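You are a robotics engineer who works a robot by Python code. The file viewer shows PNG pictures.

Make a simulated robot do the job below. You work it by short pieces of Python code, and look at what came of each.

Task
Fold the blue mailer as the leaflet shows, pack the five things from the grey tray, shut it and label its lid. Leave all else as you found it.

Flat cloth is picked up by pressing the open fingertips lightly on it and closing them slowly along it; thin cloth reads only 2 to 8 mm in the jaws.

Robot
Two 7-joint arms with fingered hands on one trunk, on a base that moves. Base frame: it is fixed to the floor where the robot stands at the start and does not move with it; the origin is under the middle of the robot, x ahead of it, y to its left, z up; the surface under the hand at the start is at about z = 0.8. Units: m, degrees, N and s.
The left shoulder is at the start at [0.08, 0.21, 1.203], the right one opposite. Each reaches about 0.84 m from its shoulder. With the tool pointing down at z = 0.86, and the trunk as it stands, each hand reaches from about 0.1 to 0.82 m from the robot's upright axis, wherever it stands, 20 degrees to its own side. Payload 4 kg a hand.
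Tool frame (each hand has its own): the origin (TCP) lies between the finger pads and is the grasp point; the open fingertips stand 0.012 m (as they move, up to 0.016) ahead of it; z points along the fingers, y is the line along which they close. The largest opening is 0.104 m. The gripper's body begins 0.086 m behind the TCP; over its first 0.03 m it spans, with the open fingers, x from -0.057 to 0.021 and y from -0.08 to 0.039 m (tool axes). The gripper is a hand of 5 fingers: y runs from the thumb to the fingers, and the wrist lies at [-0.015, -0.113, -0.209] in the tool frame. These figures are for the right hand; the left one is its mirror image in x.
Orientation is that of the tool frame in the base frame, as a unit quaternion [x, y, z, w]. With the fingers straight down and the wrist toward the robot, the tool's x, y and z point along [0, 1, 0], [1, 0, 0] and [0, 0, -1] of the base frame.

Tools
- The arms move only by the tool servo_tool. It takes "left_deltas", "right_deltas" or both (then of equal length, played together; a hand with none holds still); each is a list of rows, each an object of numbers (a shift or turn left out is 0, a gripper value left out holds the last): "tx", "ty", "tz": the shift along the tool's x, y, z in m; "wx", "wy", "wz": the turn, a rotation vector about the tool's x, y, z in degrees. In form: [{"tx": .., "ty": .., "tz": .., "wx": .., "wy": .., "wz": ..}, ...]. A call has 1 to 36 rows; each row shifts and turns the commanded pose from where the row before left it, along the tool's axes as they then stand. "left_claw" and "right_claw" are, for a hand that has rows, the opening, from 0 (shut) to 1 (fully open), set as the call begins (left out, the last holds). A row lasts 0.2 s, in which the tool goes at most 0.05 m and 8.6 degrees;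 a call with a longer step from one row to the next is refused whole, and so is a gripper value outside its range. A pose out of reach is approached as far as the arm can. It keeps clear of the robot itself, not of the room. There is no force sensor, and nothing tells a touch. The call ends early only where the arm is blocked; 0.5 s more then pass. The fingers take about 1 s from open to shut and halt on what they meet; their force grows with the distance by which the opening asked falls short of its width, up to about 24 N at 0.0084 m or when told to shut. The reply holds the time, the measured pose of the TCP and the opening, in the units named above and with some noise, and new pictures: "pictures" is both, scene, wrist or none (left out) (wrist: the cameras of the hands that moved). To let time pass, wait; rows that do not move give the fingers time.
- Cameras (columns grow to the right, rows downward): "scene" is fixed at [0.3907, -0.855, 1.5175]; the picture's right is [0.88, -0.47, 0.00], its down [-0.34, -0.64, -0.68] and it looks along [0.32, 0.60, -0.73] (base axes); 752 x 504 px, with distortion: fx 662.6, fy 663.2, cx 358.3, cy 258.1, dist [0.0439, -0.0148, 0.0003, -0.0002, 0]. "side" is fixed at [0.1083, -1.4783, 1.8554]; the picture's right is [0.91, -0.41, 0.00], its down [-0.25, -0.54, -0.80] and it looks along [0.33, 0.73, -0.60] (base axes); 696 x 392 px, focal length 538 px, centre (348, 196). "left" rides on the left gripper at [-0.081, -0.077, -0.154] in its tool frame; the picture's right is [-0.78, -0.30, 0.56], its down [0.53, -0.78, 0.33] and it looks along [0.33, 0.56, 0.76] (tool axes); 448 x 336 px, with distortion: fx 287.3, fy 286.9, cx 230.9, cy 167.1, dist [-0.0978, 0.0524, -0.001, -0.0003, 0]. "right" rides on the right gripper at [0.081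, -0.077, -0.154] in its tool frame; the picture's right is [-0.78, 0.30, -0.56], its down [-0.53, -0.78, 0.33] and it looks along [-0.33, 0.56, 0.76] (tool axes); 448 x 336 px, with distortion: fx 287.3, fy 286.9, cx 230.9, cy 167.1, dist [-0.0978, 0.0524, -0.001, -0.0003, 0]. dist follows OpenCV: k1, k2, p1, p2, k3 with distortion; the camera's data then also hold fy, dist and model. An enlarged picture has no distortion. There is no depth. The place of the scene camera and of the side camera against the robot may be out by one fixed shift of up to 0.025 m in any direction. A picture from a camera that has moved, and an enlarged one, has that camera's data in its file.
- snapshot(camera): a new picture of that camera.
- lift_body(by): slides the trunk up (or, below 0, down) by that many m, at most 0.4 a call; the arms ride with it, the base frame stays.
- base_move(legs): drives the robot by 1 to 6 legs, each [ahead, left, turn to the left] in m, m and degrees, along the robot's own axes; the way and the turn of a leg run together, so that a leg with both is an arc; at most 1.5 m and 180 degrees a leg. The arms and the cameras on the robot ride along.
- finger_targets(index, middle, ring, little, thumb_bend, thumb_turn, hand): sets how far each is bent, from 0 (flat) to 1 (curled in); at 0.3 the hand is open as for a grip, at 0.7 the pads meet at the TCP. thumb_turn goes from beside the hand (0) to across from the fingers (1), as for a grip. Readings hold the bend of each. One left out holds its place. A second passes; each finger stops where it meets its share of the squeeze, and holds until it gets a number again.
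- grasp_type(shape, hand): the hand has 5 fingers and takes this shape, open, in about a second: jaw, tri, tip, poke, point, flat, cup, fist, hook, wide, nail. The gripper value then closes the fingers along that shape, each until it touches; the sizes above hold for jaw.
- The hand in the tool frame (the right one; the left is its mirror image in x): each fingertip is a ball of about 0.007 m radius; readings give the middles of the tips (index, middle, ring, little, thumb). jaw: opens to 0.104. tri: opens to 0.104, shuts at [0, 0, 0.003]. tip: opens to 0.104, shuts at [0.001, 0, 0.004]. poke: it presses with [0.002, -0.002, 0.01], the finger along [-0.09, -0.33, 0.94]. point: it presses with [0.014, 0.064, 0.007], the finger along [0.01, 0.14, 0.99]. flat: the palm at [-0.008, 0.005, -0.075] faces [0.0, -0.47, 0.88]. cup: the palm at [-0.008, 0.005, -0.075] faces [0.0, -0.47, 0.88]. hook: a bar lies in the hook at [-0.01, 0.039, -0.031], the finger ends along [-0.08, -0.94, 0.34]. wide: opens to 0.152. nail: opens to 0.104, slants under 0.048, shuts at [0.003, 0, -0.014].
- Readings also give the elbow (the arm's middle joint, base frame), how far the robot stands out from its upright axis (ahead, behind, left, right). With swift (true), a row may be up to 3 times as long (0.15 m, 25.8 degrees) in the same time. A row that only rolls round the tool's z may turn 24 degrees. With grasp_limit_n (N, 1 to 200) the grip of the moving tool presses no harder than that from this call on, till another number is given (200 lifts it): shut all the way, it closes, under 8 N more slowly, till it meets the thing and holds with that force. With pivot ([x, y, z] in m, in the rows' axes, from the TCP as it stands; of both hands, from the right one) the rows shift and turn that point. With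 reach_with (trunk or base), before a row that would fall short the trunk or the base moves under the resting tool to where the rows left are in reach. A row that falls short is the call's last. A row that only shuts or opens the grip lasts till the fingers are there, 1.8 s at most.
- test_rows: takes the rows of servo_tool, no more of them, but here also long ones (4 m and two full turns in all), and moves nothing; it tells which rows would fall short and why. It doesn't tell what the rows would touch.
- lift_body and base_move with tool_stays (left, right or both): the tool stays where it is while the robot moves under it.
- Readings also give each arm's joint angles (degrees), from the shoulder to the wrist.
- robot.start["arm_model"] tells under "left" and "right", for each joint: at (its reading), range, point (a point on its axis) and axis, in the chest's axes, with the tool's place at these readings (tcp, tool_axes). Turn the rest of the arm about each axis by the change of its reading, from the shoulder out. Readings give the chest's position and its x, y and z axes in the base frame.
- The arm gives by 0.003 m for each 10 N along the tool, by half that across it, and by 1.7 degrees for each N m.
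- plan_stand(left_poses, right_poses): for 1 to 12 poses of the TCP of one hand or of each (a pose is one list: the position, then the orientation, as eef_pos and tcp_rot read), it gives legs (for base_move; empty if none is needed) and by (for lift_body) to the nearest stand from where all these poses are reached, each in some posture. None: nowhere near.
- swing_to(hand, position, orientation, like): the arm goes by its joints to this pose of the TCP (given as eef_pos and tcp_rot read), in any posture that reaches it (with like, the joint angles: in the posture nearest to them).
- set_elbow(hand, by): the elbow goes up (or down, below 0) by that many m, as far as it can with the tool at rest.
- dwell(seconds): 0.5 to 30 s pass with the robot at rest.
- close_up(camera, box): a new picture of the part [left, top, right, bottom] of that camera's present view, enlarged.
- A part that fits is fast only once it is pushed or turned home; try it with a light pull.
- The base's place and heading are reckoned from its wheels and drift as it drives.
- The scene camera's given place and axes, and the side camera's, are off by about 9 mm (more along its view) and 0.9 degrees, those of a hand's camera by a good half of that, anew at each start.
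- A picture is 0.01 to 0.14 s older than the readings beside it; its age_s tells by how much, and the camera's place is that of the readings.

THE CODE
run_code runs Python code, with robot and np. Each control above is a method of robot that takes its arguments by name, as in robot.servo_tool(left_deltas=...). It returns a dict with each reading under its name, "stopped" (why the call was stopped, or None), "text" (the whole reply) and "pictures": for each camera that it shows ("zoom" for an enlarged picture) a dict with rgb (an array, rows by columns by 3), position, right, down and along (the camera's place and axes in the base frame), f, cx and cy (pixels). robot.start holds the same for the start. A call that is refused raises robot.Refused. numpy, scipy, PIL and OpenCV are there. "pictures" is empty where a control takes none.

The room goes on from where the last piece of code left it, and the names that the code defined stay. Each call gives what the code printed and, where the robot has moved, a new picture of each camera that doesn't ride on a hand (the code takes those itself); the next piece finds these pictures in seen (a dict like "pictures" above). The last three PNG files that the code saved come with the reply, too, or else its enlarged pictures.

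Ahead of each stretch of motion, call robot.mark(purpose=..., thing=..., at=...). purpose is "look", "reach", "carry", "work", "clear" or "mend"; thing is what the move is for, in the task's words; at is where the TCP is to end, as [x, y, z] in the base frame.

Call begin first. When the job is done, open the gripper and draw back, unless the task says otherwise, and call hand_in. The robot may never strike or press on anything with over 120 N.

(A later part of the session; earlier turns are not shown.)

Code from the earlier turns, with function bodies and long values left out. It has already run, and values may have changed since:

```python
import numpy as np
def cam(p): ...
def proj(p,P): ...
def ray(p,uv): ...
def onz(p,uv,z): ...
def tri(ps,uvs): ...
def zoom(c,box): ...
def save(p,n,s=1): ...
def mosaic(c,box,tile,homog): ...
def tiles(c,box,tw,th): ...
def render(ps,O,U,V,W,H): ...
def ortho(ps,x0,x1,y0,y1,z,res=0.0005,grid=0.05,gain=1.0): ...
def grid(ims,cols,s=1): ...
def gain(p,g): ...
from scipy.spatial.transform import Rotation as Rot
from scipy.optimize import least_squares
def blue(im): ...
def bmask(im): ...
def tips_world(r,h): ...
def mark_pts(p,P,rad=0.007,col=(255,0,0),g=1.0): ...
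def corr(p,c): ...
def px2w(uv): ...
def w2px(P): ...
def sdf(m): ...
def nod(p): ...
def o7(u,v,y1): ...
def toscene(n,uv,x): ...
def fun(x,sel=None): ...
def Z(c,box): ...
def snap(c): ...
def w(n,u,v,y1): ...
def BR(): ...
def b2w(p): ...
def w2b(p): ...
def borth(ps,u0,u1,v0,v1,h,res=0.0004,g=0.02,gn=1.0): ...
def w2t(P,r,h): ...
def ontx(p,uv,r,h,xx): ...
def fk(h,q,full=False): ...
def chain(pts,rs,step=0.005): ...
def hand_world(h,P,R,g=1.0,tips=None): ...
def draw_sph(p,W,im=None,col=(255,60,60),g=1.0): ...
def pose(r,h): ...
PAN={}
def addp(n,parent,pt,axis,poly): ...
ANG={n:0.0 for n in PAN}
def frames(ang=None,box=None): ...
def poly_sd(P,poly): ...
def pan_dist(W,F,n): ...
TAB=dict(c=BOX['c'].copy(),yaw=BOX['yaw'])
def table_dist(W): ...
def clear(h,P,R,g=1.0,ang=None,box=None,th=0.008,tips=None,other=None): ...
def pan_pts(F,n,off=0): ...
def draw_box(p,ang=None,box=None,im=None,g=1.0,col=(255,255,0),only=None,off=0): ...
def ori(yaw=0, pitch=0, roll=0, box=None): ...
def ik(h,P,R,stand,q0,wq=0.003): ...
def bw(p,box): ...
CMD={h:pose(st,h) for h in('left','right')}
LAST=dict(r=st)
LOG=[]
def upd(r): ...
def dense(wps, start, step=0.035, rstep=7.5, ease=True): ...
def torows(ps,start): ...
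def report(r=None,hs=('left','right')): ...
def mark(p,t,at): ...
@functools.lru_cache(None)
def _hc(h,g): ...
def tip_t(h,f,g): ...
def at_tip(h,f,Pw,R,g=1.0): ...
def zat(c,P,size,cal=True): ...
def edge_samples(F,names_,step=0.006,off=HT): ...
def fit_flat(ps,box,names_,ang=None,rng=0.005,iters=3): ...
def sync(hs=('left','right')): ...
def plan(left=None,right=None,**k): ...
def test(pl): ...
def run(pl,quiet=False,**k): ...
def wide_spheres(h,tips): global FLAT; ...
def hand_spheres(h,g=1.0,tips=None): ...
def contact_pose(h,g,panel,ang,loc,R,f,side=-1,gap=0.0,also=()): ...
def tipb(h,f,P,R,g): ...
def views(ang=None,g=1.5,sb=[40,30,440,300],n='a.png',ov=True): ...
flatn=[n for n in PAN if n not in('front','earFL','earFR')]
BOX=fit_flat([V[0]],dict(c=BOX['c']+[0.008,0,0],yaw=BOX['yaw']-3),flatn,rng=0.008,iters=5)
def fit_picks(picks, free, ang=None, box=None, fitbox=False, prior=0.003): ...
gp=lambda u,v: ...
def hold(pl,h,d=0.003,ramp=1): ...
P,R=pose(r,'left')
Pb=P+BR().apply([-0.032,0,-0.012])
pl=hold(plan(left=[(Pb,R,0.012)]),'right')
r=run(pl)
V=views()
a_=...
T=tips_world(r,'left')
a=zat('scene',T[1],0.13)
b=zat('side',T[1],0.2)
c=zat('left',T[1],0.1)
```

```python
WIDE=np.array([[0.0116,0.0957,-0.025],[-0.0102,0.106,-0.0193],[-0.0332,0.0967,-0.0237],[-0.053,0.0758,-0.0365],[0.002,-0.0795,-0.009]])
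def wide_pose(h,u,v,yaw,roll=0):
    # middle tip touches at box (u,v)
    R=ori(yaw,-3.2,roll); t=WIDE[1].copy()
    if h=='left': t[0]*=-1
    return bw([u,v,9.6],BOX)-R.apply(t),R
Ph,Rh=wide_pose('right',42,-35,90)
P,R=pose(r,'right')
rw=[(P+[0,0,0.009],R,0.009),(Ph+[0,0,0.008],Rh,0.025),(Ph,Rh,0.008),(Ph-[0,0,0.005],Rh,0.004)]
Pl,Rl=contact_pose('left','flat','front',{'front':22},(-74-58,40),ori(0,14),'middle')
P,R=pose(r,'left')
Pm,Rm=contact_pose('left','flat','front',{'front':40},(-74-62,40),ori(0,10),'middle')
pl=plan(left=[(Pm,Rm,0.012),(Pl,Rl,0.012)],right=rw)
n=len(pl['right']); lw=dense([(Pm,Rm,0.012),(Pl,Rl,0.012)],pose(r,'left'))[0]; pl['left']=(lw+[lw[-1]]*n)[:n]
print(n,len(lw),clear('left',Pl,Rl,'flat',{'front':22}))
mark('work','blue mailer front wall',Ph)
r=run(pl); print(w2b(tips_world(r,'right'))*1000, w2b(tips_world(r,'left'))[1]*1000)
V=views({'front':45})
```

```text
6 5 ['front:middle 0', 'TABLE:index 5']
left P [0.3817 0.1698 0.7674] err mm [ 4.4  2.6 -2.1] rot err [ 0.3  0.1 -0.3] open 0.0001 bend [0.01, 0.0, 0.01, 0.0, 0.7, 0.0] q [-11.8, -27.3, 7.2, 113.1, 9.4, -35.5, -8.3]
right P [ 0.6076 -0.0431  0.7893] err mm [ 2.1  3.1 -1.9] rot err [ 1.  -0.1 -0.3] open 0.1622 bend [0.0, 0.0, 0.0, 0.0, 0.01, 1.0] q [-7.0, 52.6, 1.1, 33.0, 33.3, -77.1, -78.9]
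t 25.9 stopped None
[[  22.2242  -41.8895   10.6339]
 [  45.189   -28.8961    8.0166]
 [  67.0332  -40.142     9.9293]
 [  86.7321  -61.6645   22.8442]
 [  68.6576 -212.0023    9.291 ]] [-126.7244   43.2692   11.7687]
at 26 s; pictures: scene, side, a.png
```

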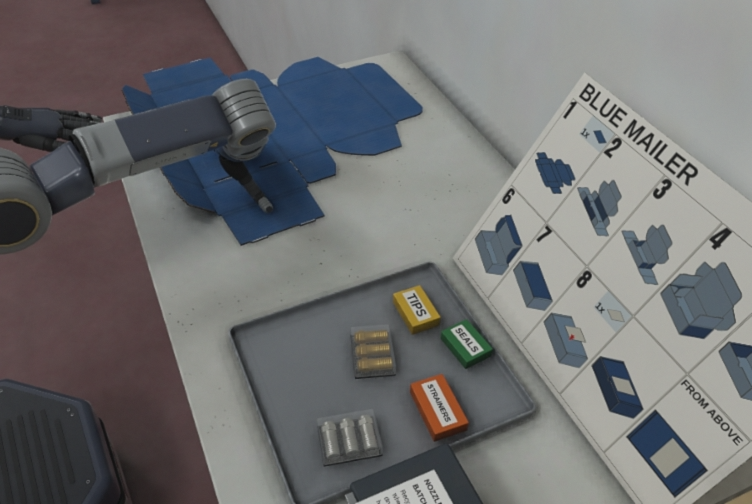

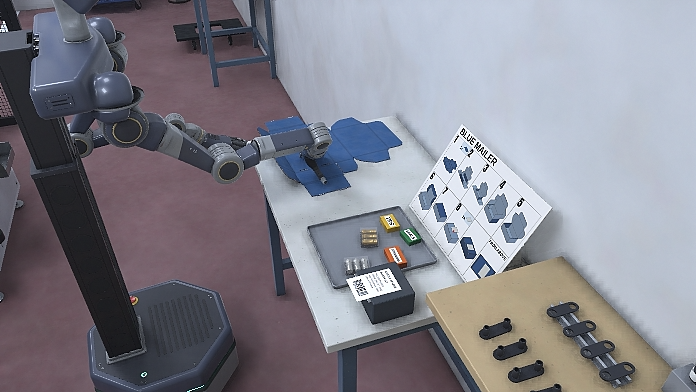

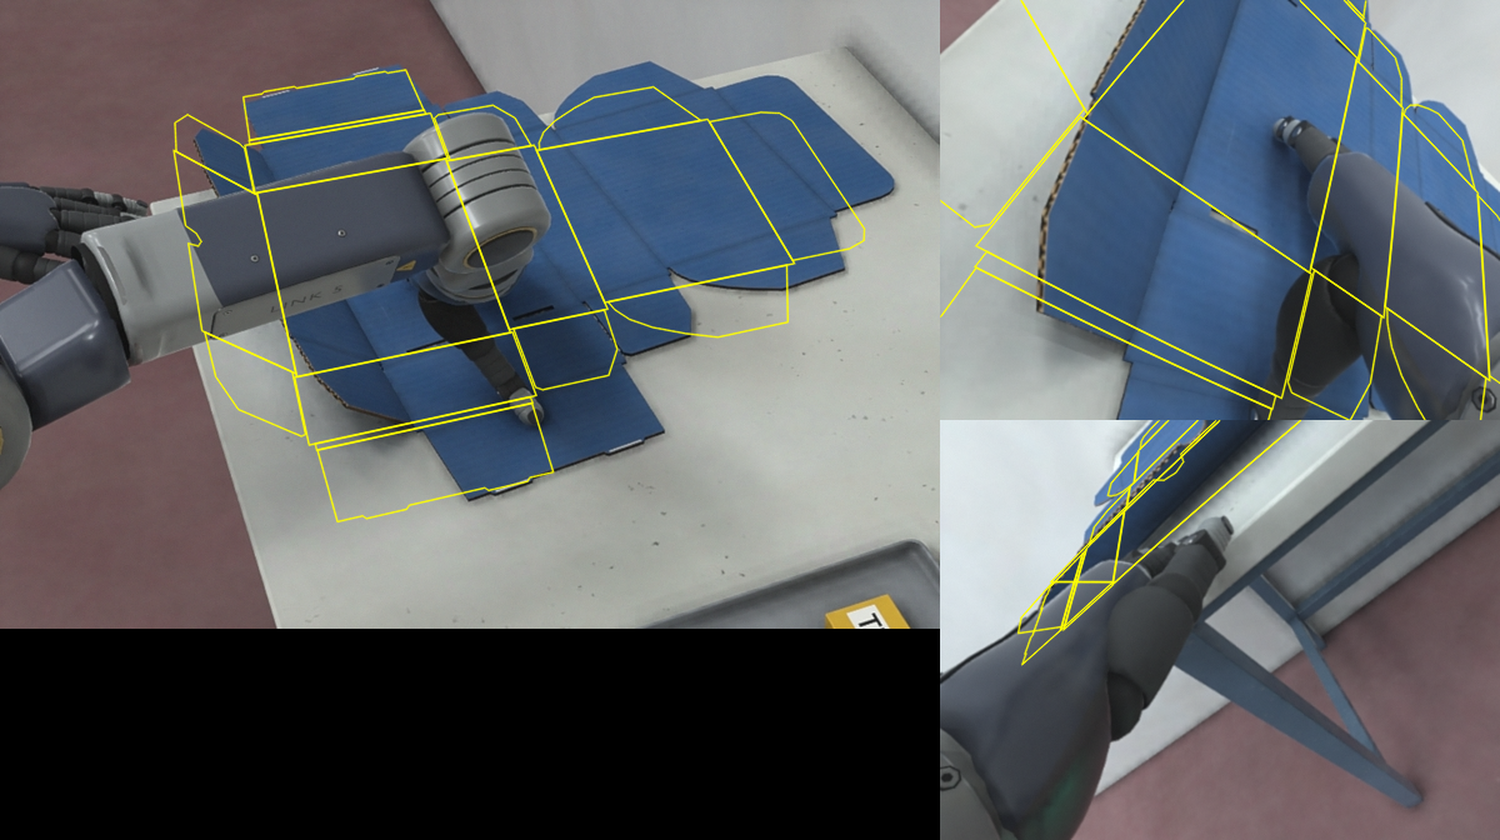

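```python
rr=robot.test_rows(left_deltas=[{'tz':0.0}],right_deltas=[{'tz':0.0}]); print(rr['text'])
print(tips_world(r,'left'));print(tips_world(r,'right'))
for e in LOG[1:]:
    print(e['t'],e['right_eef_pos'],np.round(np.degrees((Rot.from_quat(e['right_tcp_rot'])*ori(90,box=TAB).inv()).as_rotvec()),1),e['right_fingertips'][1],e['right_fingertips'][4],e['chest position'],e['chest axes'][0][2],e['robot x, y, heading'])
best=None
for du in (0.035,0.045):
  for dy in (7,10):
    try:
        bb=fit_flat([V[0]],dict(c=BOX['c']+[du,0.005,0],yaw=BOX['yaw']+dy),flatn,rng=0.009,iters=7)
    except Exception as ex: print(ex)
```

```text
every row is in reach
left fingertips at the last pose, as now bent (base frame): [[0.463, 0.142, 0.811], [0.479, 0.161, 0.813], [0.473, 0.184, 0.812], [0.454, 0.21, 0.823], [0.417, 0.12, 0.827]]
right fingertips at the last pose, as now bent (base frame): [[0.607, 0.053, 0.8], [0.631, 0.062, 0.797], [0.652, 0.048, 0.798], [0.668, 0.024, 0.811], [0.626, -0.122, 0.797]]
[[0.464  0.144  0.8105]
 [0.4809 0.1633 0.8118]
 [0.4741 0.1859 0.8102]
 [0.4552 0.213  0.8221]
 [0.4181 0.1223 0.8261]]
[[ 0.6131  0.054   0.8106]
 [ 0.638   0.0629  0.808 ]
 [ 0.6576  0.0481  0.8099]
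 [ 0.6733  0.0235  0.8228]
 [ 0.6299 -0.1215  0.8093]]
4.4 [0.6086, -0.1587, 0.8133] [ 1.  -0.6 -0.1] [-0.0108, 0.0587, 0.0044] [0.0, -0.0592, 0.0021] [0.0012, -0.0005, 1.203] -0.0012 [0.0024, -0.0026, 0.0]
6.8 [0.5537, -0.0196, 0.8135] [ 1.  -0.6 -0.4] [-0.0108, 0.0587, 0.0044] [0.0, -0.0604, 0.0022] [0.0013, -0.0002, 1.2028] -0.0013 [0.0024, -0.0026, 0.0]
7.9 [0.5548, -0.0197, 0.8121] [ 1.3 -0.9 -0.4] [-0.0097, 0.0594, 0.0029] [0.0001, -0.0604, 0.0005] [0.0012, 0.001, 1.2023] -0.0005 [0.0024, -0.0026, 0.0]
9.6 [0.5448, 0.0078, 0.8123] [ 0.6 -6.5 -0.3] [-0.0124, 0.0603, 0.0041] [-0.0014, -0.0594, 0.0004] [0.0016, 0.0012, 1.2022] -0.0009 [0.0024, -0.0026, 0.0]
11.6 [0.5423, 0.0094, 0.8111] [ 0.2 -6.  -0.2] [-0.0102, 0.106, -0.0193] [0.002, -0.0779, -0.0068] [0.001, 0.0009, 1.2036] -0.0015 [0.0024, -0.0026, 0.0]
14.1 [0.6204, -0.1819, 0.7946] [-3.4  0.8  0.3] [-0.0093, 0.1075, -0.0201] [0.0061, -0.0799, -0.0091] [0.0002, 0.0012, 1.2025] -0.0007 [0.0024, -0.0026, 0.0]
15.6 [0.6023, -0.1483, 0.7929] [-3.4  0.8 -0. ] [-0.0059, 0.1079, -0.0219] [0.004, -0.0801, -0.0104] [0.0014, -0.0011, 1.2028] -0.0009 [0.0024, -0.0026, 0.0]
17.8 [0.5636, -0.0435, 0.7933] [-2.6 -0.   0.8] [-0.0173, 0.1052, -0.0185] [-0.0112, -0.0799, -0.0116] [0.0004, 0.0005, 1.2024] -0.0004 [0.0024, -0.0026, 0.0]
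19.0 [0.5455, -0.0347, 0.7933] [-2.5 -0.1  0.8] [-0.0174, 0.1038, -0.0187] [-0.0149, -0.0791, -0.0111] [0.0005, 0.0007, 1.2024] -0.0005 [0.0024, -0.0026, 0.0]
23.1 [0.5448, -0.0336, 0.7944] [-2.9  0.   0.5] [-0.019, 0.1048, -0.0191] [-0.0134, -0.0788, -0.0107] [0.0013, 0.0003, 1.202] -0.0008 [0.0024, -0.0026, 0.0]
24.2 [0.5434, -0.0357, 0.7929] [-4.1  0.1  0.2] [-0.0039, 0.1093, -0.0228] [-0.0169, -0.0766, -0.0095] [0.0001, 0.0003, 1.2019] 0.0005 [0.0024, -0.0026, 0.0]
25.9 [0.6076, -0.0431, 0.7893] [-2.2  0.3 -5.3] [-0.0113, 0.1089, -0.0229] [-0.0357, -0.074, -0.0172] [0.0003, 0.0003, 1.2019] 0.0003 [0.0024, -0.0026, 0.0]
fit n 230 med res mm 0.26 {'c': array([0.6359, 0.0931, 0.8   ]), 'yaw': np.float64(-0.7453169041328883)}
fit n 230 med res mm 0.25 {'c': array([0.6359, 0.0931, 0.8   ]), 'yaw': np.float64(-0.7453221098702183)}
fit n 230 med res mm 0.26 {'c': array([0.6359, 0.0931, 0.8   ]), 'yaw': np.float64(-0.7447761294658134)}
fit n 230 med res mm 0.26 {'c': array([0.6359, 0.0931, 0.8   ]), 'yaw': np.float64(-0.7447245506220926)}
at 26 s; pictures: scene, side
```

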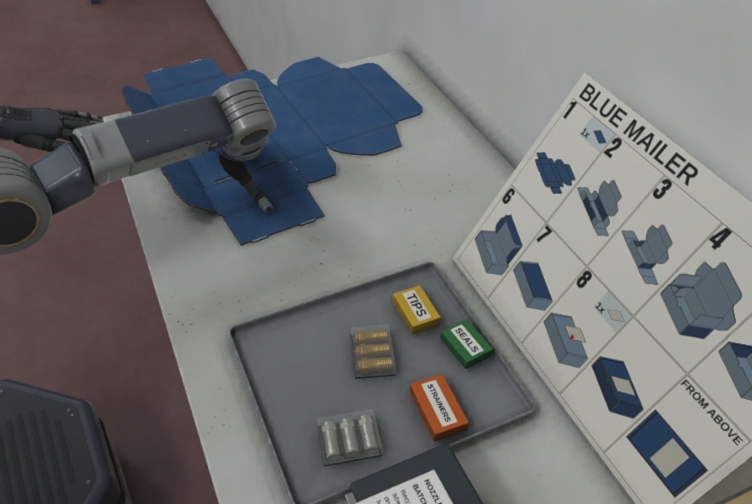

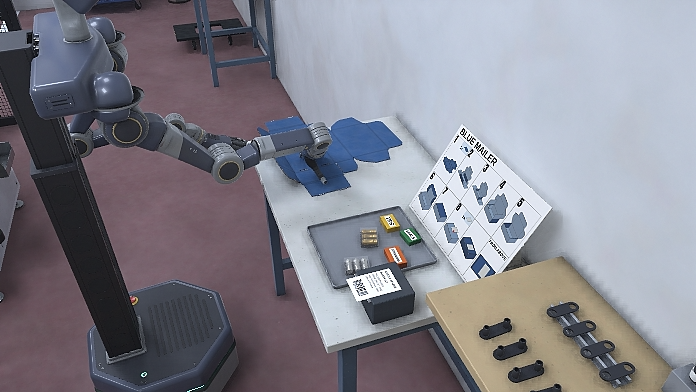

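```python
import re,json
BOX=bb
def true_cmd(hs=('left','right'),N=10):
    rs=np.random.RandomState(1); acc={h:[] for h in hs}
    for k in range(N):
        s=rs.uniform(-0.002,0.002,3)
        t=robot.test_rows(**{h+'_deltas':[dict(tx=s[0],ty=s[1],tz=s[2])] for h in hs})['text']
        for h in hs:
            m=re.search(h+r' fingertips[^:]*: (\[\[.*?\]\])',t); acc[h].append((np.array(LAST['r'][h+'_fingertips'])+s,np.array(json.loads(m.group(1)))))
    out={}
    for h in hs:
        A=np.concatenate([a for a,_ in acc[h]]);B=np.concatenate([b for _,b in acc[h]])
        R,rms=Rot.align_vectors(B-B.mean(0),A-A.mean(0)); P=B.mean(0)-R.apply(A.mean(0)); out[h]=(P,R)
        Pm,Rm=pose(LAST['r'],h); print(h,'meas-cmd',np.round((Pm-P)*1000,1),np.round(np.degrees((Rm*R.inv()).as_rotvec()),2),'rms',round(rms/np.sqrt(len(A))*1000,2))
    return out
CMD.update(true_cmd())
OFF={h:(np.zeros(3),Rot.identity()) for h in CMD}   # measured minus aim, taken in free air
def setoff(*hs):
    for h in hs:
        P,R=pose(LAST['r'],h); OFF[h]=(P-CMD[h][0],R*CMD[h][1].inv())
def cur(h): return CMD[h][0]+OFF[h][0],OFF[h][1]*CMD[h][1]
def toaim(h,p): return p[0]-OFF[h][0],OFF[h][1].inv()*p[1]
def plan(left=None,right=None,pad=False,**k):
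    D={h:dense(w,cur(h),**k) for h,w in(('left',left),('right',right)) if w}
    n=max(len(d[0]) for d in D.values())
    if pad: return {h:(d[0]+[d[0][-1]]*n)[:n] for h,d in D.items()}
    return {h:(d[0] if len(d[0])==n else d[1](n)) for h,d in D.items()}
def test(pl):
    n=len(next(iter(pl.values())))
    idx=list(range(n)) if n<=36 else list(np.round(np.linspace(0,n-1,36)).astype(int))
    r=robot.test_rows(**{h+'_deltas':torows([toaim(h,p[i]) for i in idx],CMD[h]) for h,p in pl.items()}); print('test:',n,'rows;',' | '.join(l for l in r['text'].split('\n') if 'fingertips' not in l)); return 'every row is in reach' in r['text']
def report(r=None,hs=('left','right')):
    r=r or LAST['r']
    for h in hs:
        P,R=pose(r,h); Pc,Rc=cur(h); print(h,'P',P,'err',np.round((P-Pc)*1000,1),np.round(np.degrees((R*Rc.inv()).as_rotvec()),1),'off',np.round(OFF[h][0]*1000,1),'open',r[h+'_opening'],'bend',r[h+'_bend'],'q',np.round(r[h+'_joint angles']))
    print('t',r['t'],'stopped',r['stopped'])
def run(pl,quiet=False,**k):
    n=len(next(iter(pl.values()))); nc=int(np.ceil(n/36)); cut=np.round(np.linspace(0,n,nc+1)).astype(int)
    for a,b in zip(cut[:-1],cut[1:]):
        aim={h:[toaim(h,x) for x in p[a:b]] for h,p in pl.items()}
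        r=upd(robot.servo_tool(**{h+'_deltas':torows(p,CMD[h]) for h,p in aim.items()},**k))
        for h,p in aim.items(): CMD[h]=p[-1]
        if r['stopped'] or 'short' in r['text']:
            print(r['text']); CMD.update(true_cmd()); break
    if not quiet: report(r)
    return r
setoff('left')
a_,_=fit_picks([(V[1],gp(1038,311),'earFR',(-127,-182),None),(V[1],gp(1130,25),'front',(-145,0),(-145,100)),(V[0],(201/1.25,129/1.25),'earFL',(-127,182),None)],['front'],{'front':50})
print(w2b(tips_world(r,'right'))*1000, w2b(tips_world(r,'left'))[1]*1000)
```

```text
left meas-cmd [ 1.2  2.1 -1.4] [ 0.01 -0.25  0.08] rms 0.77
right meas-cmd [ 5.   0.8 11.1] [-0.27 -0.97 -0.94] rms 0.6
{'front': 40.1} res [ 0.6  3.2  0.3  0.3 -0.5 -0.  -0.1] 
[[ -22.232   -39.4135   10.6339]
 [   2.4927  -30.1996    8.0166]
 [  22.2929  -44.7458    9.9293]
 [  38.3559  -69.1025   22.8442]
 [  -3.173  -214.7166    9.291 ]] [-155.9077   68.1433   11.7687]
at 26 s; pictures: scene, side
```

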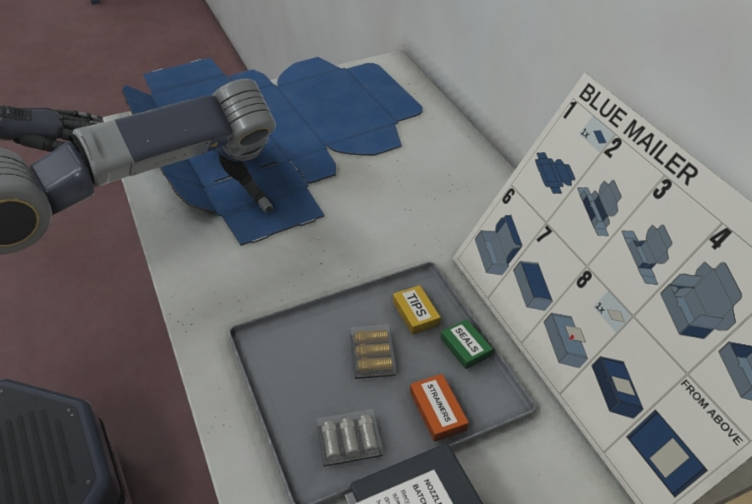

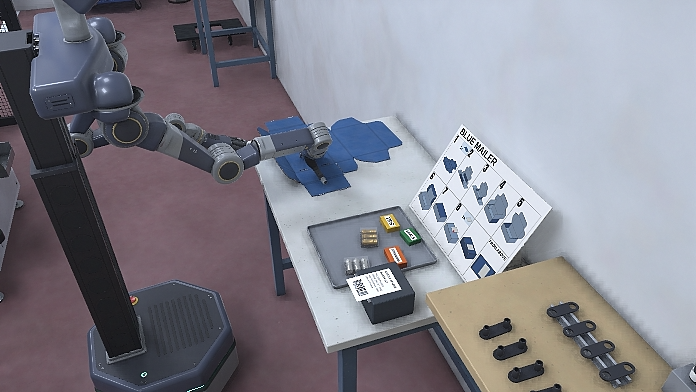

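```python
ANG['front']=40
Ph,Rh=wide_pose('right',46,-25,76)
for al in (120,135,150,165): print(al,clear('right',Ph,Rh,'wide',{'front':al},th=0.01,tips=WIDE))
P,R=cur('right')
pl=plan(right=[(P+[0.003,0,0.014],R,0.008),(P+[0.003,0,0.036],R,0.014),(Ph+[-0.008,0,0.024],Rh,0.02),(Ph+[0,0,0.010],Rh,0.01)])
ok=test(pl)
if ok:
    mark('mend','blue mailer',Ph)
    r=run(pl); setoff('right','left'); print(OFF['right'][0],r['right_fingertips'],w2b(tips_world(r,'right'))*1000)
    b=Z('scene',[40,30,440,300]); BOX=fit_flat([b],BOX,flatn,rng=0.009,iters=6)
```

```text
120 ['base:middle 0', 'back:ring 7', 'sideR:thumb 9', 'stripR:thumb 5', 'innerR:thumb 0', 'TABLE:middle 3']
135 ['base:middle 0', 'back:ring 7', 'sideR:thumb 9', 'stripR:thumb 5', 'innerR:thumb 0', 'TABLE:middle 3']
150 ['base:middle 0', 'back:ring 7', 'sideR:thumb 9', 'stripR:thumb 5', 'innerR:thumb 0', 'TABLE:middle 3']
165 ['base:middle 0', 'back:ring 7', 'earFR:thumb 9', 'sideR:thumb 9', 'stripR:thumb 5', 'innerR:thumb 0', 'TABLE:middle 3']
test: 7 rows; every row is in reach
left P [0.3824 0.1702 0.767 ] err [ 0.7  0.4 -0.4] [ 0.   0.2 -0. ] off [ 1.2  2.1 -1.4] open 0.0001 bend [0.01, 0.0, 0.01, 0.0, 0.7, 0.0] q [-12. -28.   7. 113.   9. -36.  -8.]
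right P [ 0.6444 -0.0335  0.8048] err [-0.1 -0.3 -1.4] [-0.1  0.3  0.4] off [0. 0. 0.] open 0.1574 bend [0.0, 0.0, 0.0, 0.0, 0.05, 1.0] q [ -8.  63.   1.  18.  32. -70. -76.]
t 27.9 stopped None
[-0.0001 -0.0003 -0.0014] [[0.0116, 0.0957, -0.025], [-0.0113, 0.1089, -0.0229], [-0.0332, 0.0977, -0.0244], [-0.053, 0.0758, -0.0365], [-0.0357, -0.0689, -0.0118]] [[  21.8425  -29.5306   24.1636]
 [  47.1599  -22.2369   21.1819]
 [  65.8397  -38.1786   23.2382]
 [  80.1602  -63.4106   36.5171]
 [  28.8994 -201.1153   20.4785]]
fit n 198 med res mm 0.23 {'c': array([0.6347, 0.0927, 0.8   ]), 'yaw': np.float64(-0.09109963609397363)}
at 28 s; pictures: scene, side, 210_zoom.png
```

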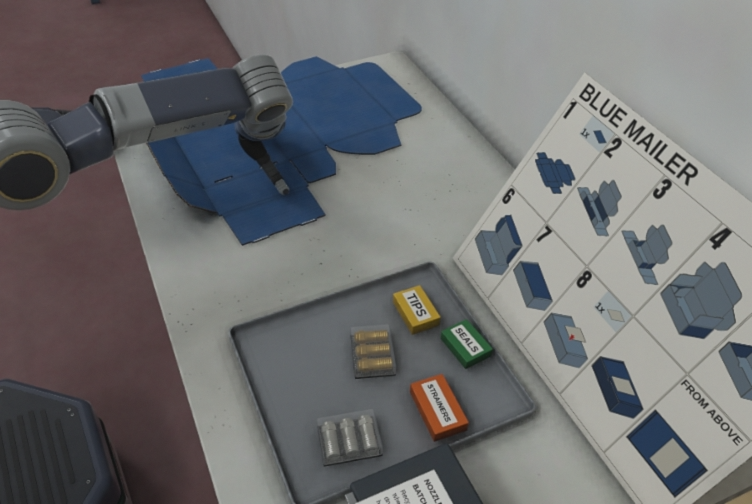

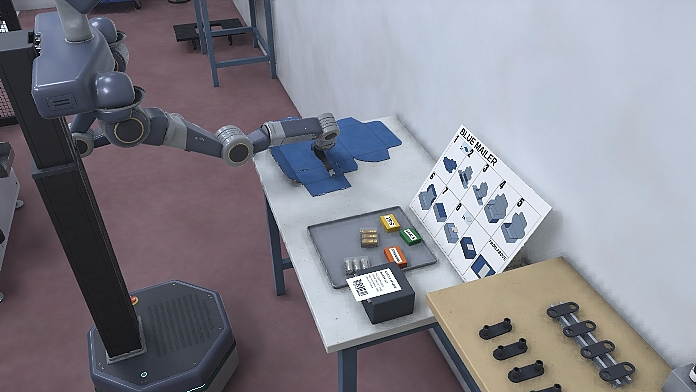

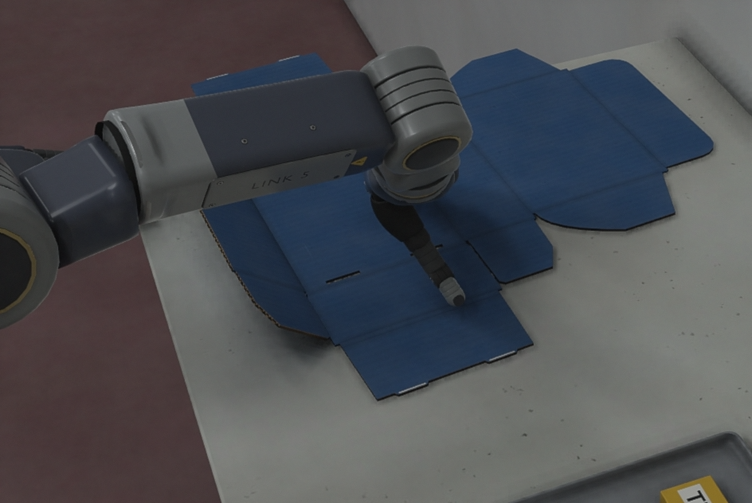

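```python
P,R=cur('right')
Pp=P-[0,0,0.0158]
OR=hand_world('right',Pp+[0,0,0.004],R,'wide')
wp=[]
for al,rad,pit in [(33,56,12),(50,54,10),(70,53,8),(90,53,5),(110,53,2),(125,53,0),(138,53,0)]:
    Pq,Rq=contact_pose('left','flat','front',{'front':al},(-74-rad,50),ori(0,pit),'middle',gap=-0.0008); wp.append((Pq,Rq,0.010 if al>33 else 0.012))
    print(al,tipb('left','middle',Pq,Rq,'flat'),clear('left',Pq,Rq,'flat',{'front':al},other=OR))
back=[]
for al,rad,pit in [(115,53,0),(90,53,3),(68,54,5)]:
    Pq,Rq=contact_pose('left','flat','front',{'front':al},(-74-rad,50),ori(0,pit),'middle'); back.append((Pq,Rq,0.016))
pl=plan(left=wp,right=[(P-[0,0,0.010],R,0.01),(Pp,R,0.004)],pad=True)
mark('work','blue mailer front wall',wp[-1][0])
r=run(pl); print(w2b(tips_world(r,'right'))*1000, w2b(tips_world(r,'left'))[1]*1000)
V1=(Z('scene',[40,30,440,300]),snap('right'),snap('left'))
r=run(plan(left=back))
V=views({'front':90})
save(grid([draw_box(V1[1],{'front':138}),draw_box(V1[2],{'front':138})],2),'b.png',1.4)
```

```text
33 [-126.   50.   24.] ['front:middle_nail -1']
50 [-117.   50.   36.] ['front:middle_nail -1']
70 [-102.   50.   47.] ['front:middle_nail -1']
90 [-84.  50.  54.] ['front:middle_nail -1']
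110 [-64.  50.  54.] ['front:middle_nail -1']
125 [-50.  50.  49.] ['front:middle_nail -1']
138 [-40.  50.  42.] ['front:middle -1']
left P [0.4897 0.1307 0.8226] err [ 0.2 -1.7 -0.9] [-0.2  0.2  0.1] off [ 1.9  2.5 -1.8] open 0.0001 bend [0.01, 0.0, 0.0, 0.0, 0.7, 0.0] q [  1.  10. -14. 102.  -6. -76.  14.]
right P [ 0.649  -0.0341  0.7933] err [ 4.6 -0.6  4.3] [ 0.5 -0.7 -0.6] off [-0.1 -0.3 -1.4] open 0.1597 bend [0.0, 0.0, 0.0, 0.0, 0.08, 1.0] q [ -8.  64.   2.  14.  33. -67. -79.]
t 31.4 stopped None
[[  27.9798  -30.2336   13.6426]
 [  50.636   -25.2691    7.3156]
 [  71.7906  -39.8127   13.1384]
 [  85.4171  -65.4575   26.3567]
 [  28.9076 -204.3151   10.9733]] [-37.5221  48.4203  42.4994]
left P [0.4251 0.1296 0.8199] err [-1.3 -2.9  1. ] [ 0.2 -0.   0.1] off [ 1.9  2.5 -1.8] open 0.0001 bend [0.01, 0.0, 0.0, 0.0, 0.7, 0.0] q [ -0.  -8. -16. 115. -13. -67.  16.]
right P [ 0.6474 -0.0336  0.7929] err [ 3.  -0.1  3.9] [-0.2 -0.4 -0.1] off [-0.1 -0.3 -1.4] open 0.1591 bend [0.0, 0.0, 0.0, 0.0, 0.03, 1.0] q [ -8.  64.   2.  13.  32. -67. -78.]
t 33.1 stopped None
at 33 s; pictures: scene, side, a.png, b.png
```

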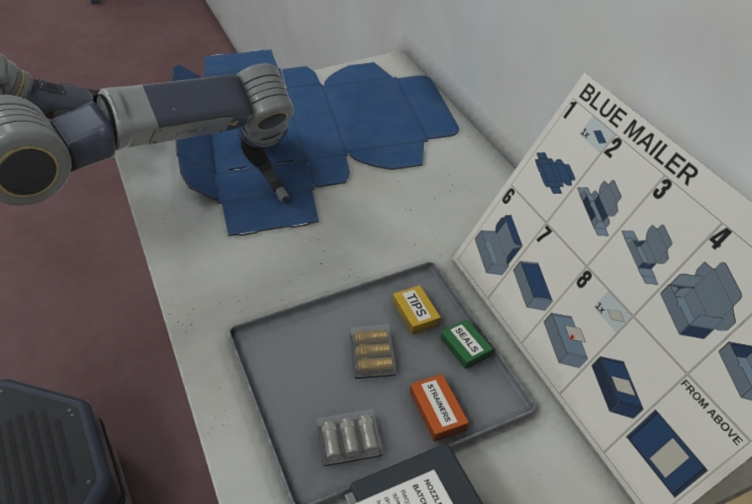

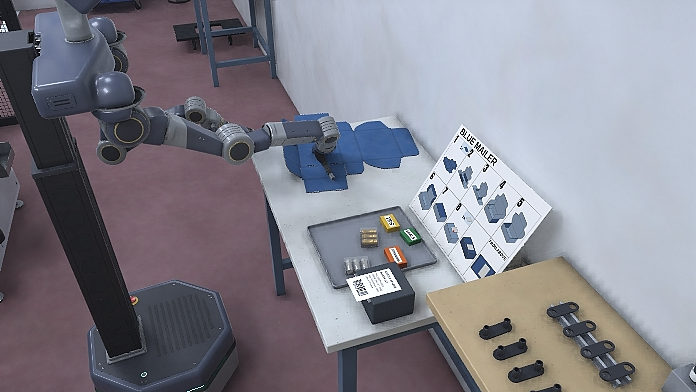

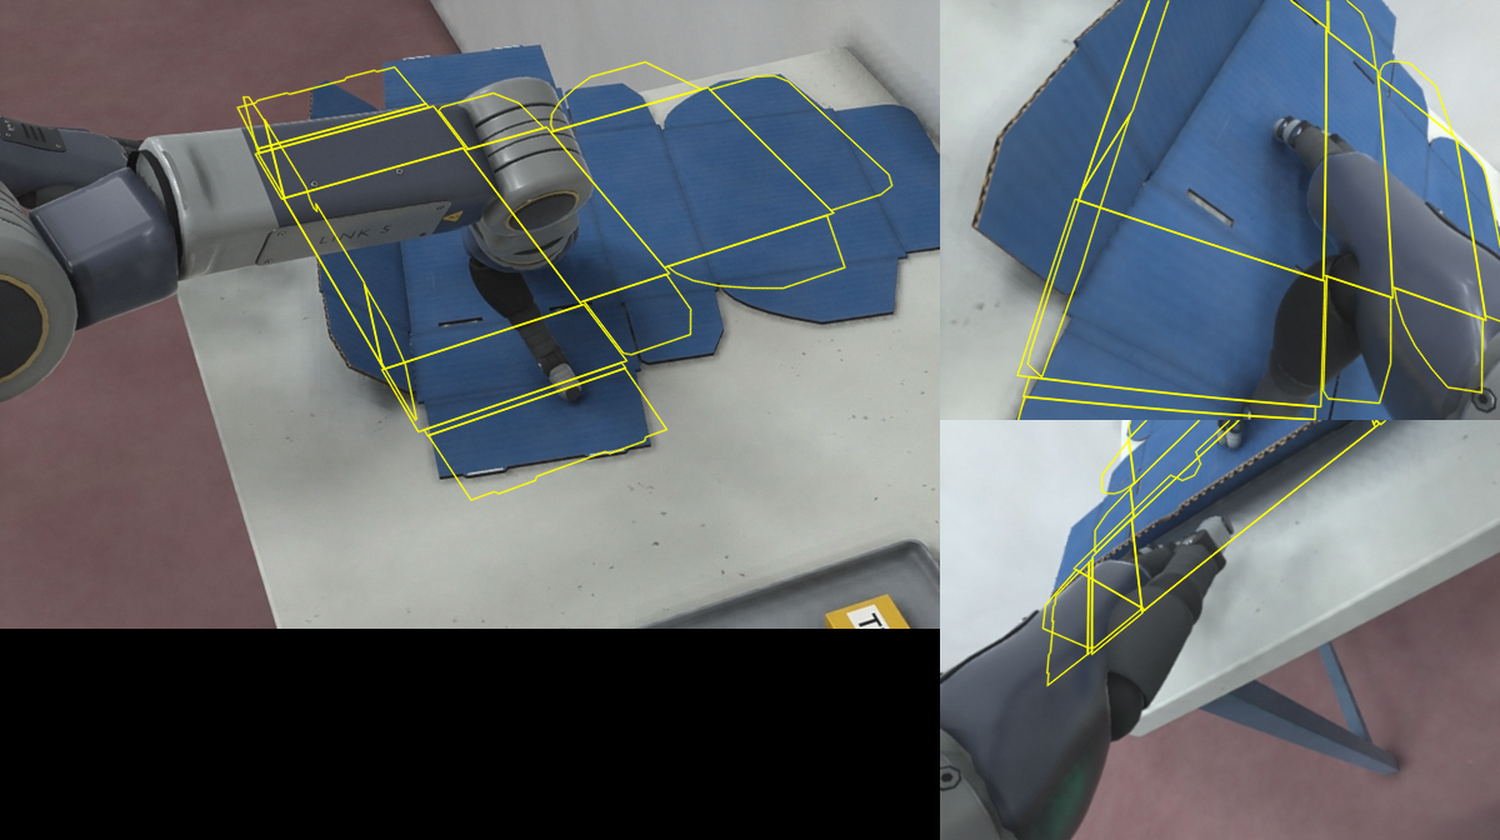

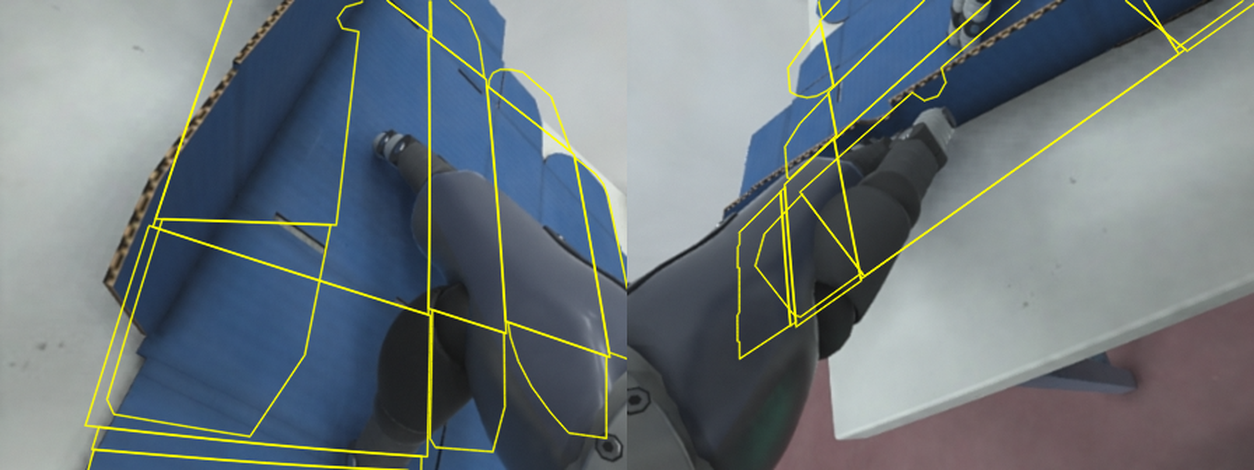

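```python
b=Z('scene',[60,30,480,310])
for du,dy in ((0.04,-13),(0.045,-15)):
    bb=fit_flat([b],dict(c=BOX['c']+[du,-0.003,0],yaw=BOX['yaw']+dy),flatn,rng=0.01,iters=8)
BOX=bb
gq=lambda u,v:(u/1.4,v/1.4)
fit_picks([(V1[1],gq(107,283),'earFR',(-127,-182),None),(V1[1],gq(280,12),'front',(-145,0),(-145,100))],['front'],{'front':70})
fit_picks([(V[1],gp(975,228),'earFR',(-127,-182),None),(V[1],gp(1105,12),'front',(-145,0),(-145,100))],['front'],{'front':45})
print(w2b(tips_world(r,'right'))*1000, w2b(tips_world(r,'left'))[1]*1000)
P,R=cur('right')
mark('mend','blue mailer',P+[0,0,0.035])
r=run(plan(right=[(P+[0,0,0.008],R,0.008),(P+[-0.005,0,0.04],R,0.016)]))
```

```text
fit n 226 med res mm 0.31 {'c': array([0.6918, 0.0935, 0.8   ]), 'yaw': np.float64(-15.581982395803578)}
fit n 226 med res mm 0.31 {'c': array([0.6918, 0.0935, 0.8   ]), 'yaw': np.float64(-15.581836695343151)}
{'front': 66.7} res [1.  2.2 0.5 0.4] 
{'front': 41.3} res [0.3 2.9 0.6 0.2] 
[[ -22.1457  -37.5875   12.0738]
 [  -1.5631  -25.5635    8.8454]
 [  22.6102  -34.7592   11.5157]
 [  42.7679  -55.5073   24.9783]
 [  23.9137 -204.7982    9.4022]] [-169.9659    0.9886   49.2904]
left P [0.4252 0.1297 0.82  ] err [-1.2 -2.8  1.1] [ 0.2 -0.   0.2] off [ 1.9  2.5 -1.8] open 0.0001 bend [0.01, 0.0, 0.0, 0.0, 0.7, 0.0] q [ -0.  -8. -16. 115. -13. -67.  16.]
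right P [ 0.6414 -0.0336  0.8277] err [ 2.  -0.1 -1.3] [-0.  -0.1 -0.1] off [-0.1 -0.3 -1.4] open 0.1594 bend [0.0, 0.0, 0.0, 0.0, 0.02, 1.0] q [ -8.  61.   1.  27.  31. -76. -73.]
t 34.4 stopped None
at 34 s; pictures: scene, side, 221_zoom.png
```

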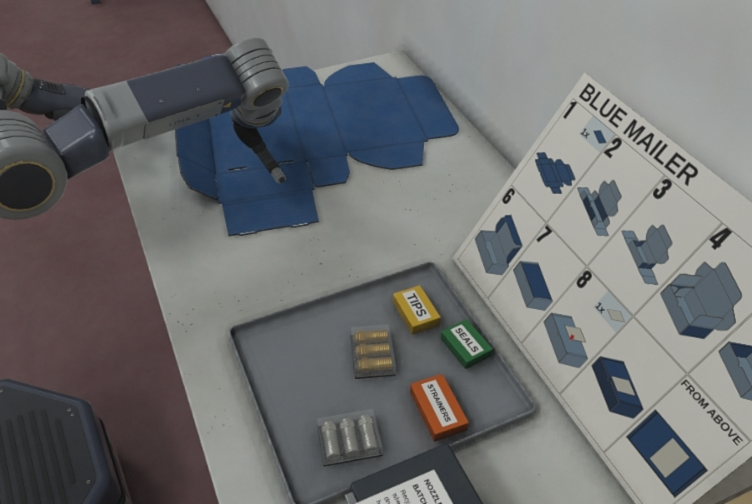

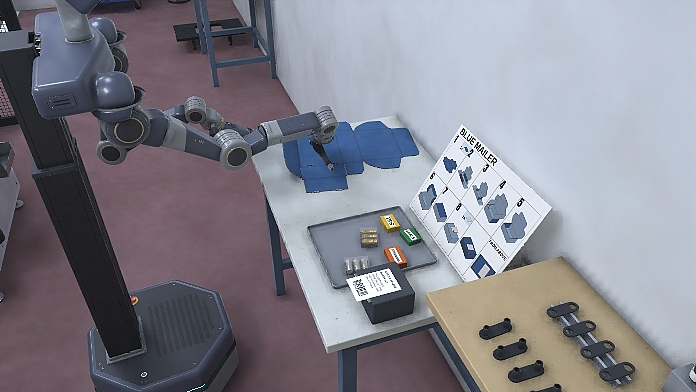

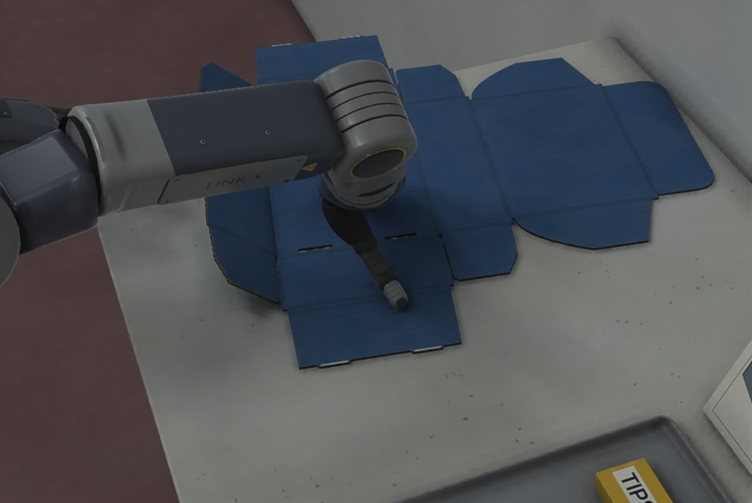

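```python
setoff('left','right')
ANG['front']=41
mark('reach','blue mailer',cur('right')[0])
r=upd(robot.base_move(legs=[[0.19,0.04,0]],tool_stays='both')); print(r['text'])
CMD.update(true_cmd()); setoff('left','right')
b=Z('scene',[60,30,480,310]); a=snap('right'); c=snap('left')
bb=fit_flat([b],BOX,flatn); b2=fit_flat([a],BOX,flatn)
save(grid([draw_box(a),draw_box(c),mark_pts(zat('scene',tips_world(r,'right')[4],0.12),tips_world(r,'right'),g=1.6),mark_pts(zat('side',tips_world(r,'right')[4],0.2),tips_world(r,'right'))],2),'a.png')
```

```text
t: 39.2
left_eef_pos: [0.4263, 0.13, 0.8184]
left_tcp_rot: [0.706, 0.707, 0.032, 0.03]
left_opening: 0.0001
left_shape: flat
left_bend: [0.01, 0.0, 0.0, 0.0, 0.7, 0.0]
left_fingertips: [[-0.0108, 0.0934, -0.0214], [0.0106, 0.1054, -0.0202], [0.0323, 0.0958, -0.0203], [0.0557, 0.0759, -0.0374], [-0.0401, 0.057, -0.0466]]
left_joint angles: [-8.4, -49.7, -31.5, 130.5, -50.6, -51.6, 42.4]
left_elbow: [0.0339, 0.2957, 1.0252]
right_eef_pos: [0.6417, -0.033, 0.8282]
right_tcp_rot: [0.126, 0.992, -0.029, -0.006]
right_opening: 0.1591
right_shape: fingers
right_bend: [0.0, 0.0, 0.0, 0.0, 0.02, 1.0]
right_fingertips: [[0.0116, 0.0957, -0.025], [-0.0114, 0.1058, -0.0184], [-0.0332, 0.0977, -0.0244], [-0.053, 0.0758, -0.0365], [-0.0346, -0.0711, -0.0139]]
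right_joint angles: [-7.4, 21.1, 2.4, 90.4, 31.0, -97.8, -62.3]
right_elbow: [0.3601, -0.1559, 0.9158]
trunk travel left (down, up): [-0.578, 0.262]
robot x, y, heading: [0.1898, 0.0406, -0.0]
stands out: [0.531, 0.27, 0.327, 0.282]
chest position: [0.1919, 0.0414, 1.2034]
chest axes: [[1.0, 0.0002, -0.0013], [-0.0002, 1.0, -0.0001], [0.0013, 0.0001, 1.0]]
left meas-cmd [ 0.7  0.6 -1.6] [ 0.09 -0.21  0.23] rms 0.74
right meas-cmd [ 0.5 -0.3 -0.8] [-0.    0.22 -0.16] rms 0.63
fit n 203 med res mm 0.33 {'c': array([0.6919, 0.0937, 0.8   ]), 'yaw': np.float64(-15.590310780517719)}
fit n 47 med res mm 0.32 {'c': array([0.6906, 0.0867, 0.8   ]), 'yaw': np.float64(-15.360121152371091)}
at 39 s; pictures: scene, side, a.png
```

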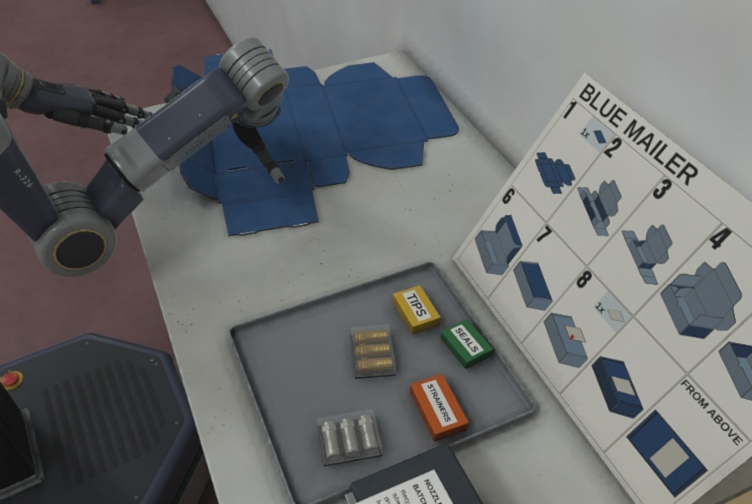

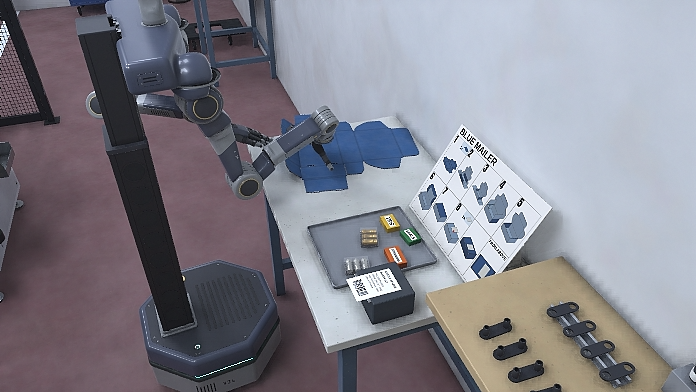

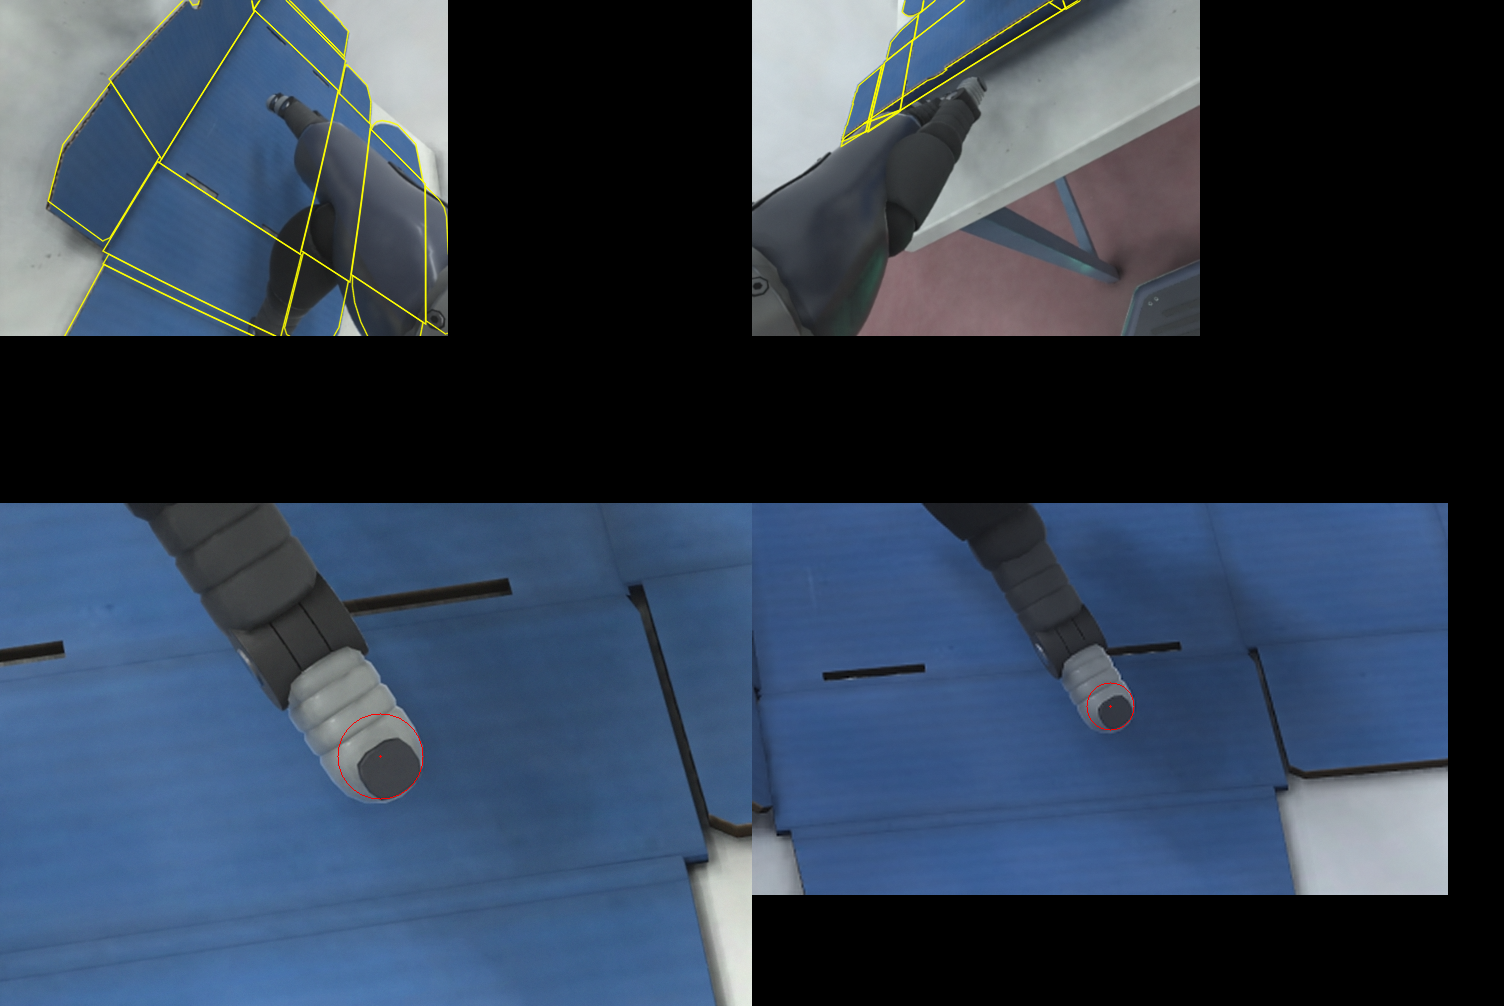

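```python
BOX=bb
mark('reach','blue mailer',cur('right')[0])
r=upd(robot.lift_body(by=0.06,tool_stays='both')); CMD.update(true_cmd()); setoff('left','right')
def tripod(h,u,v,yaw,box=None):
    box=box or BOX; T=np.array(LAST['r'][h+'_fingertips']); d=T[1]-T[4]
    R=ori(yaw,np.degrees(np.arctan2(d[2],d[1])),0,box)
    return bw([u,v,9.6],box)-R.apply(T[1]),R
Ph,Rh=tripod('right',46,85,80)
print(w2b(Ph+Rh.apply(np.array(r['right_fingertips'])))*1000)
B3=dict(c=np.array([0.612,0.090,0.8]),yaw=0.0)
Ph3,Rh3=tripod('right',46,85,80,B3)
Rl=ori(0,12,0,B3); Pl=at_tip('left','middle',bw([-150,25,22],B3),Rl,'flat')
P,R=cur('right')
pl=plan(right=[(Ph+[-0.01,-0.015,0.026],Rh),(Ph+[0,0,0.006],Rh,0.012),(Ph-[0,0,0.007],Rh,0.005)],left=[(Pl,Rl)])
for i in range(len(pl['left'])):
    c=clear('right',*pl['right'][i],'wide',other=hand_world('left',*pl['left'][i],'flat')); c2=clear('left',*pl['left'][i],'flat')
    if c or c2: print(i,c,c2)
if test(pl):
    mark('mend','blue mailer',Ph); r=run(pl); print(w2b(tips_world(r,'right'))*1000)
```

```text
left meas-cmd [-0.5  1.  -0.9] [ 0.09 -0.21  0.23] rms 0.74
right meas-cmd [ 0.4 -0.3 -1.3] [-0.    0.22 -0.16] rms 0.63
[[ 21.6253  79.2159  16.4547]
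 [ 46.      85.       9.6   ]
 [ 66.0892  73.3904  15.804 ]
 [ 81.8402  48.6948  28.457 ]
 [ 38.1192 -93.2975   9.6   ]]
5 ['base:middle 2', 'TABLE:middle 5'] []
6 ['base:middle -3', 'back:ring 6', 'TABLE:middle -1'] []
7 ['base:middle -7', 'back:ring 3', 'TABLE:middle -4'] []
test: 8 rows; every row is in reach
left P [0.3624 0.1007 0.7812] err [-0.3 -3.8 -0.5] [ 0.1 -0.   0.3] off [-0.5  1.  -0.9] open 0.0001 bend [0.01, 0.0, 0.0, 0.0, 0.7, 0.0] q [ -7. -56. -32. 104. -96. -37.  92.]
right P [0.704  0.0726 0.7911] err [1.1 0.3 4.2] [-0.5 -0.6  0.1] off [ 0.4 -0.3 -1.3] open 0.1602 bend [0.0, 0.0, 0.0, 0.0, 0.01, 1.0] q [-19.  28.  -1.  62.  27. -65. -51.]
t 43.0 stopped None
[[ 22.2715  79.9393  13.0771]
 [ 45.8855  88.0475   8.5966]
 [ 66.7455  74.1558  12.9967]
 [ 82.3677  49.561   26.0006]
 [ 40.3093 -93.8133   8.5133]]
at 43 s; pictures: scene, side
```

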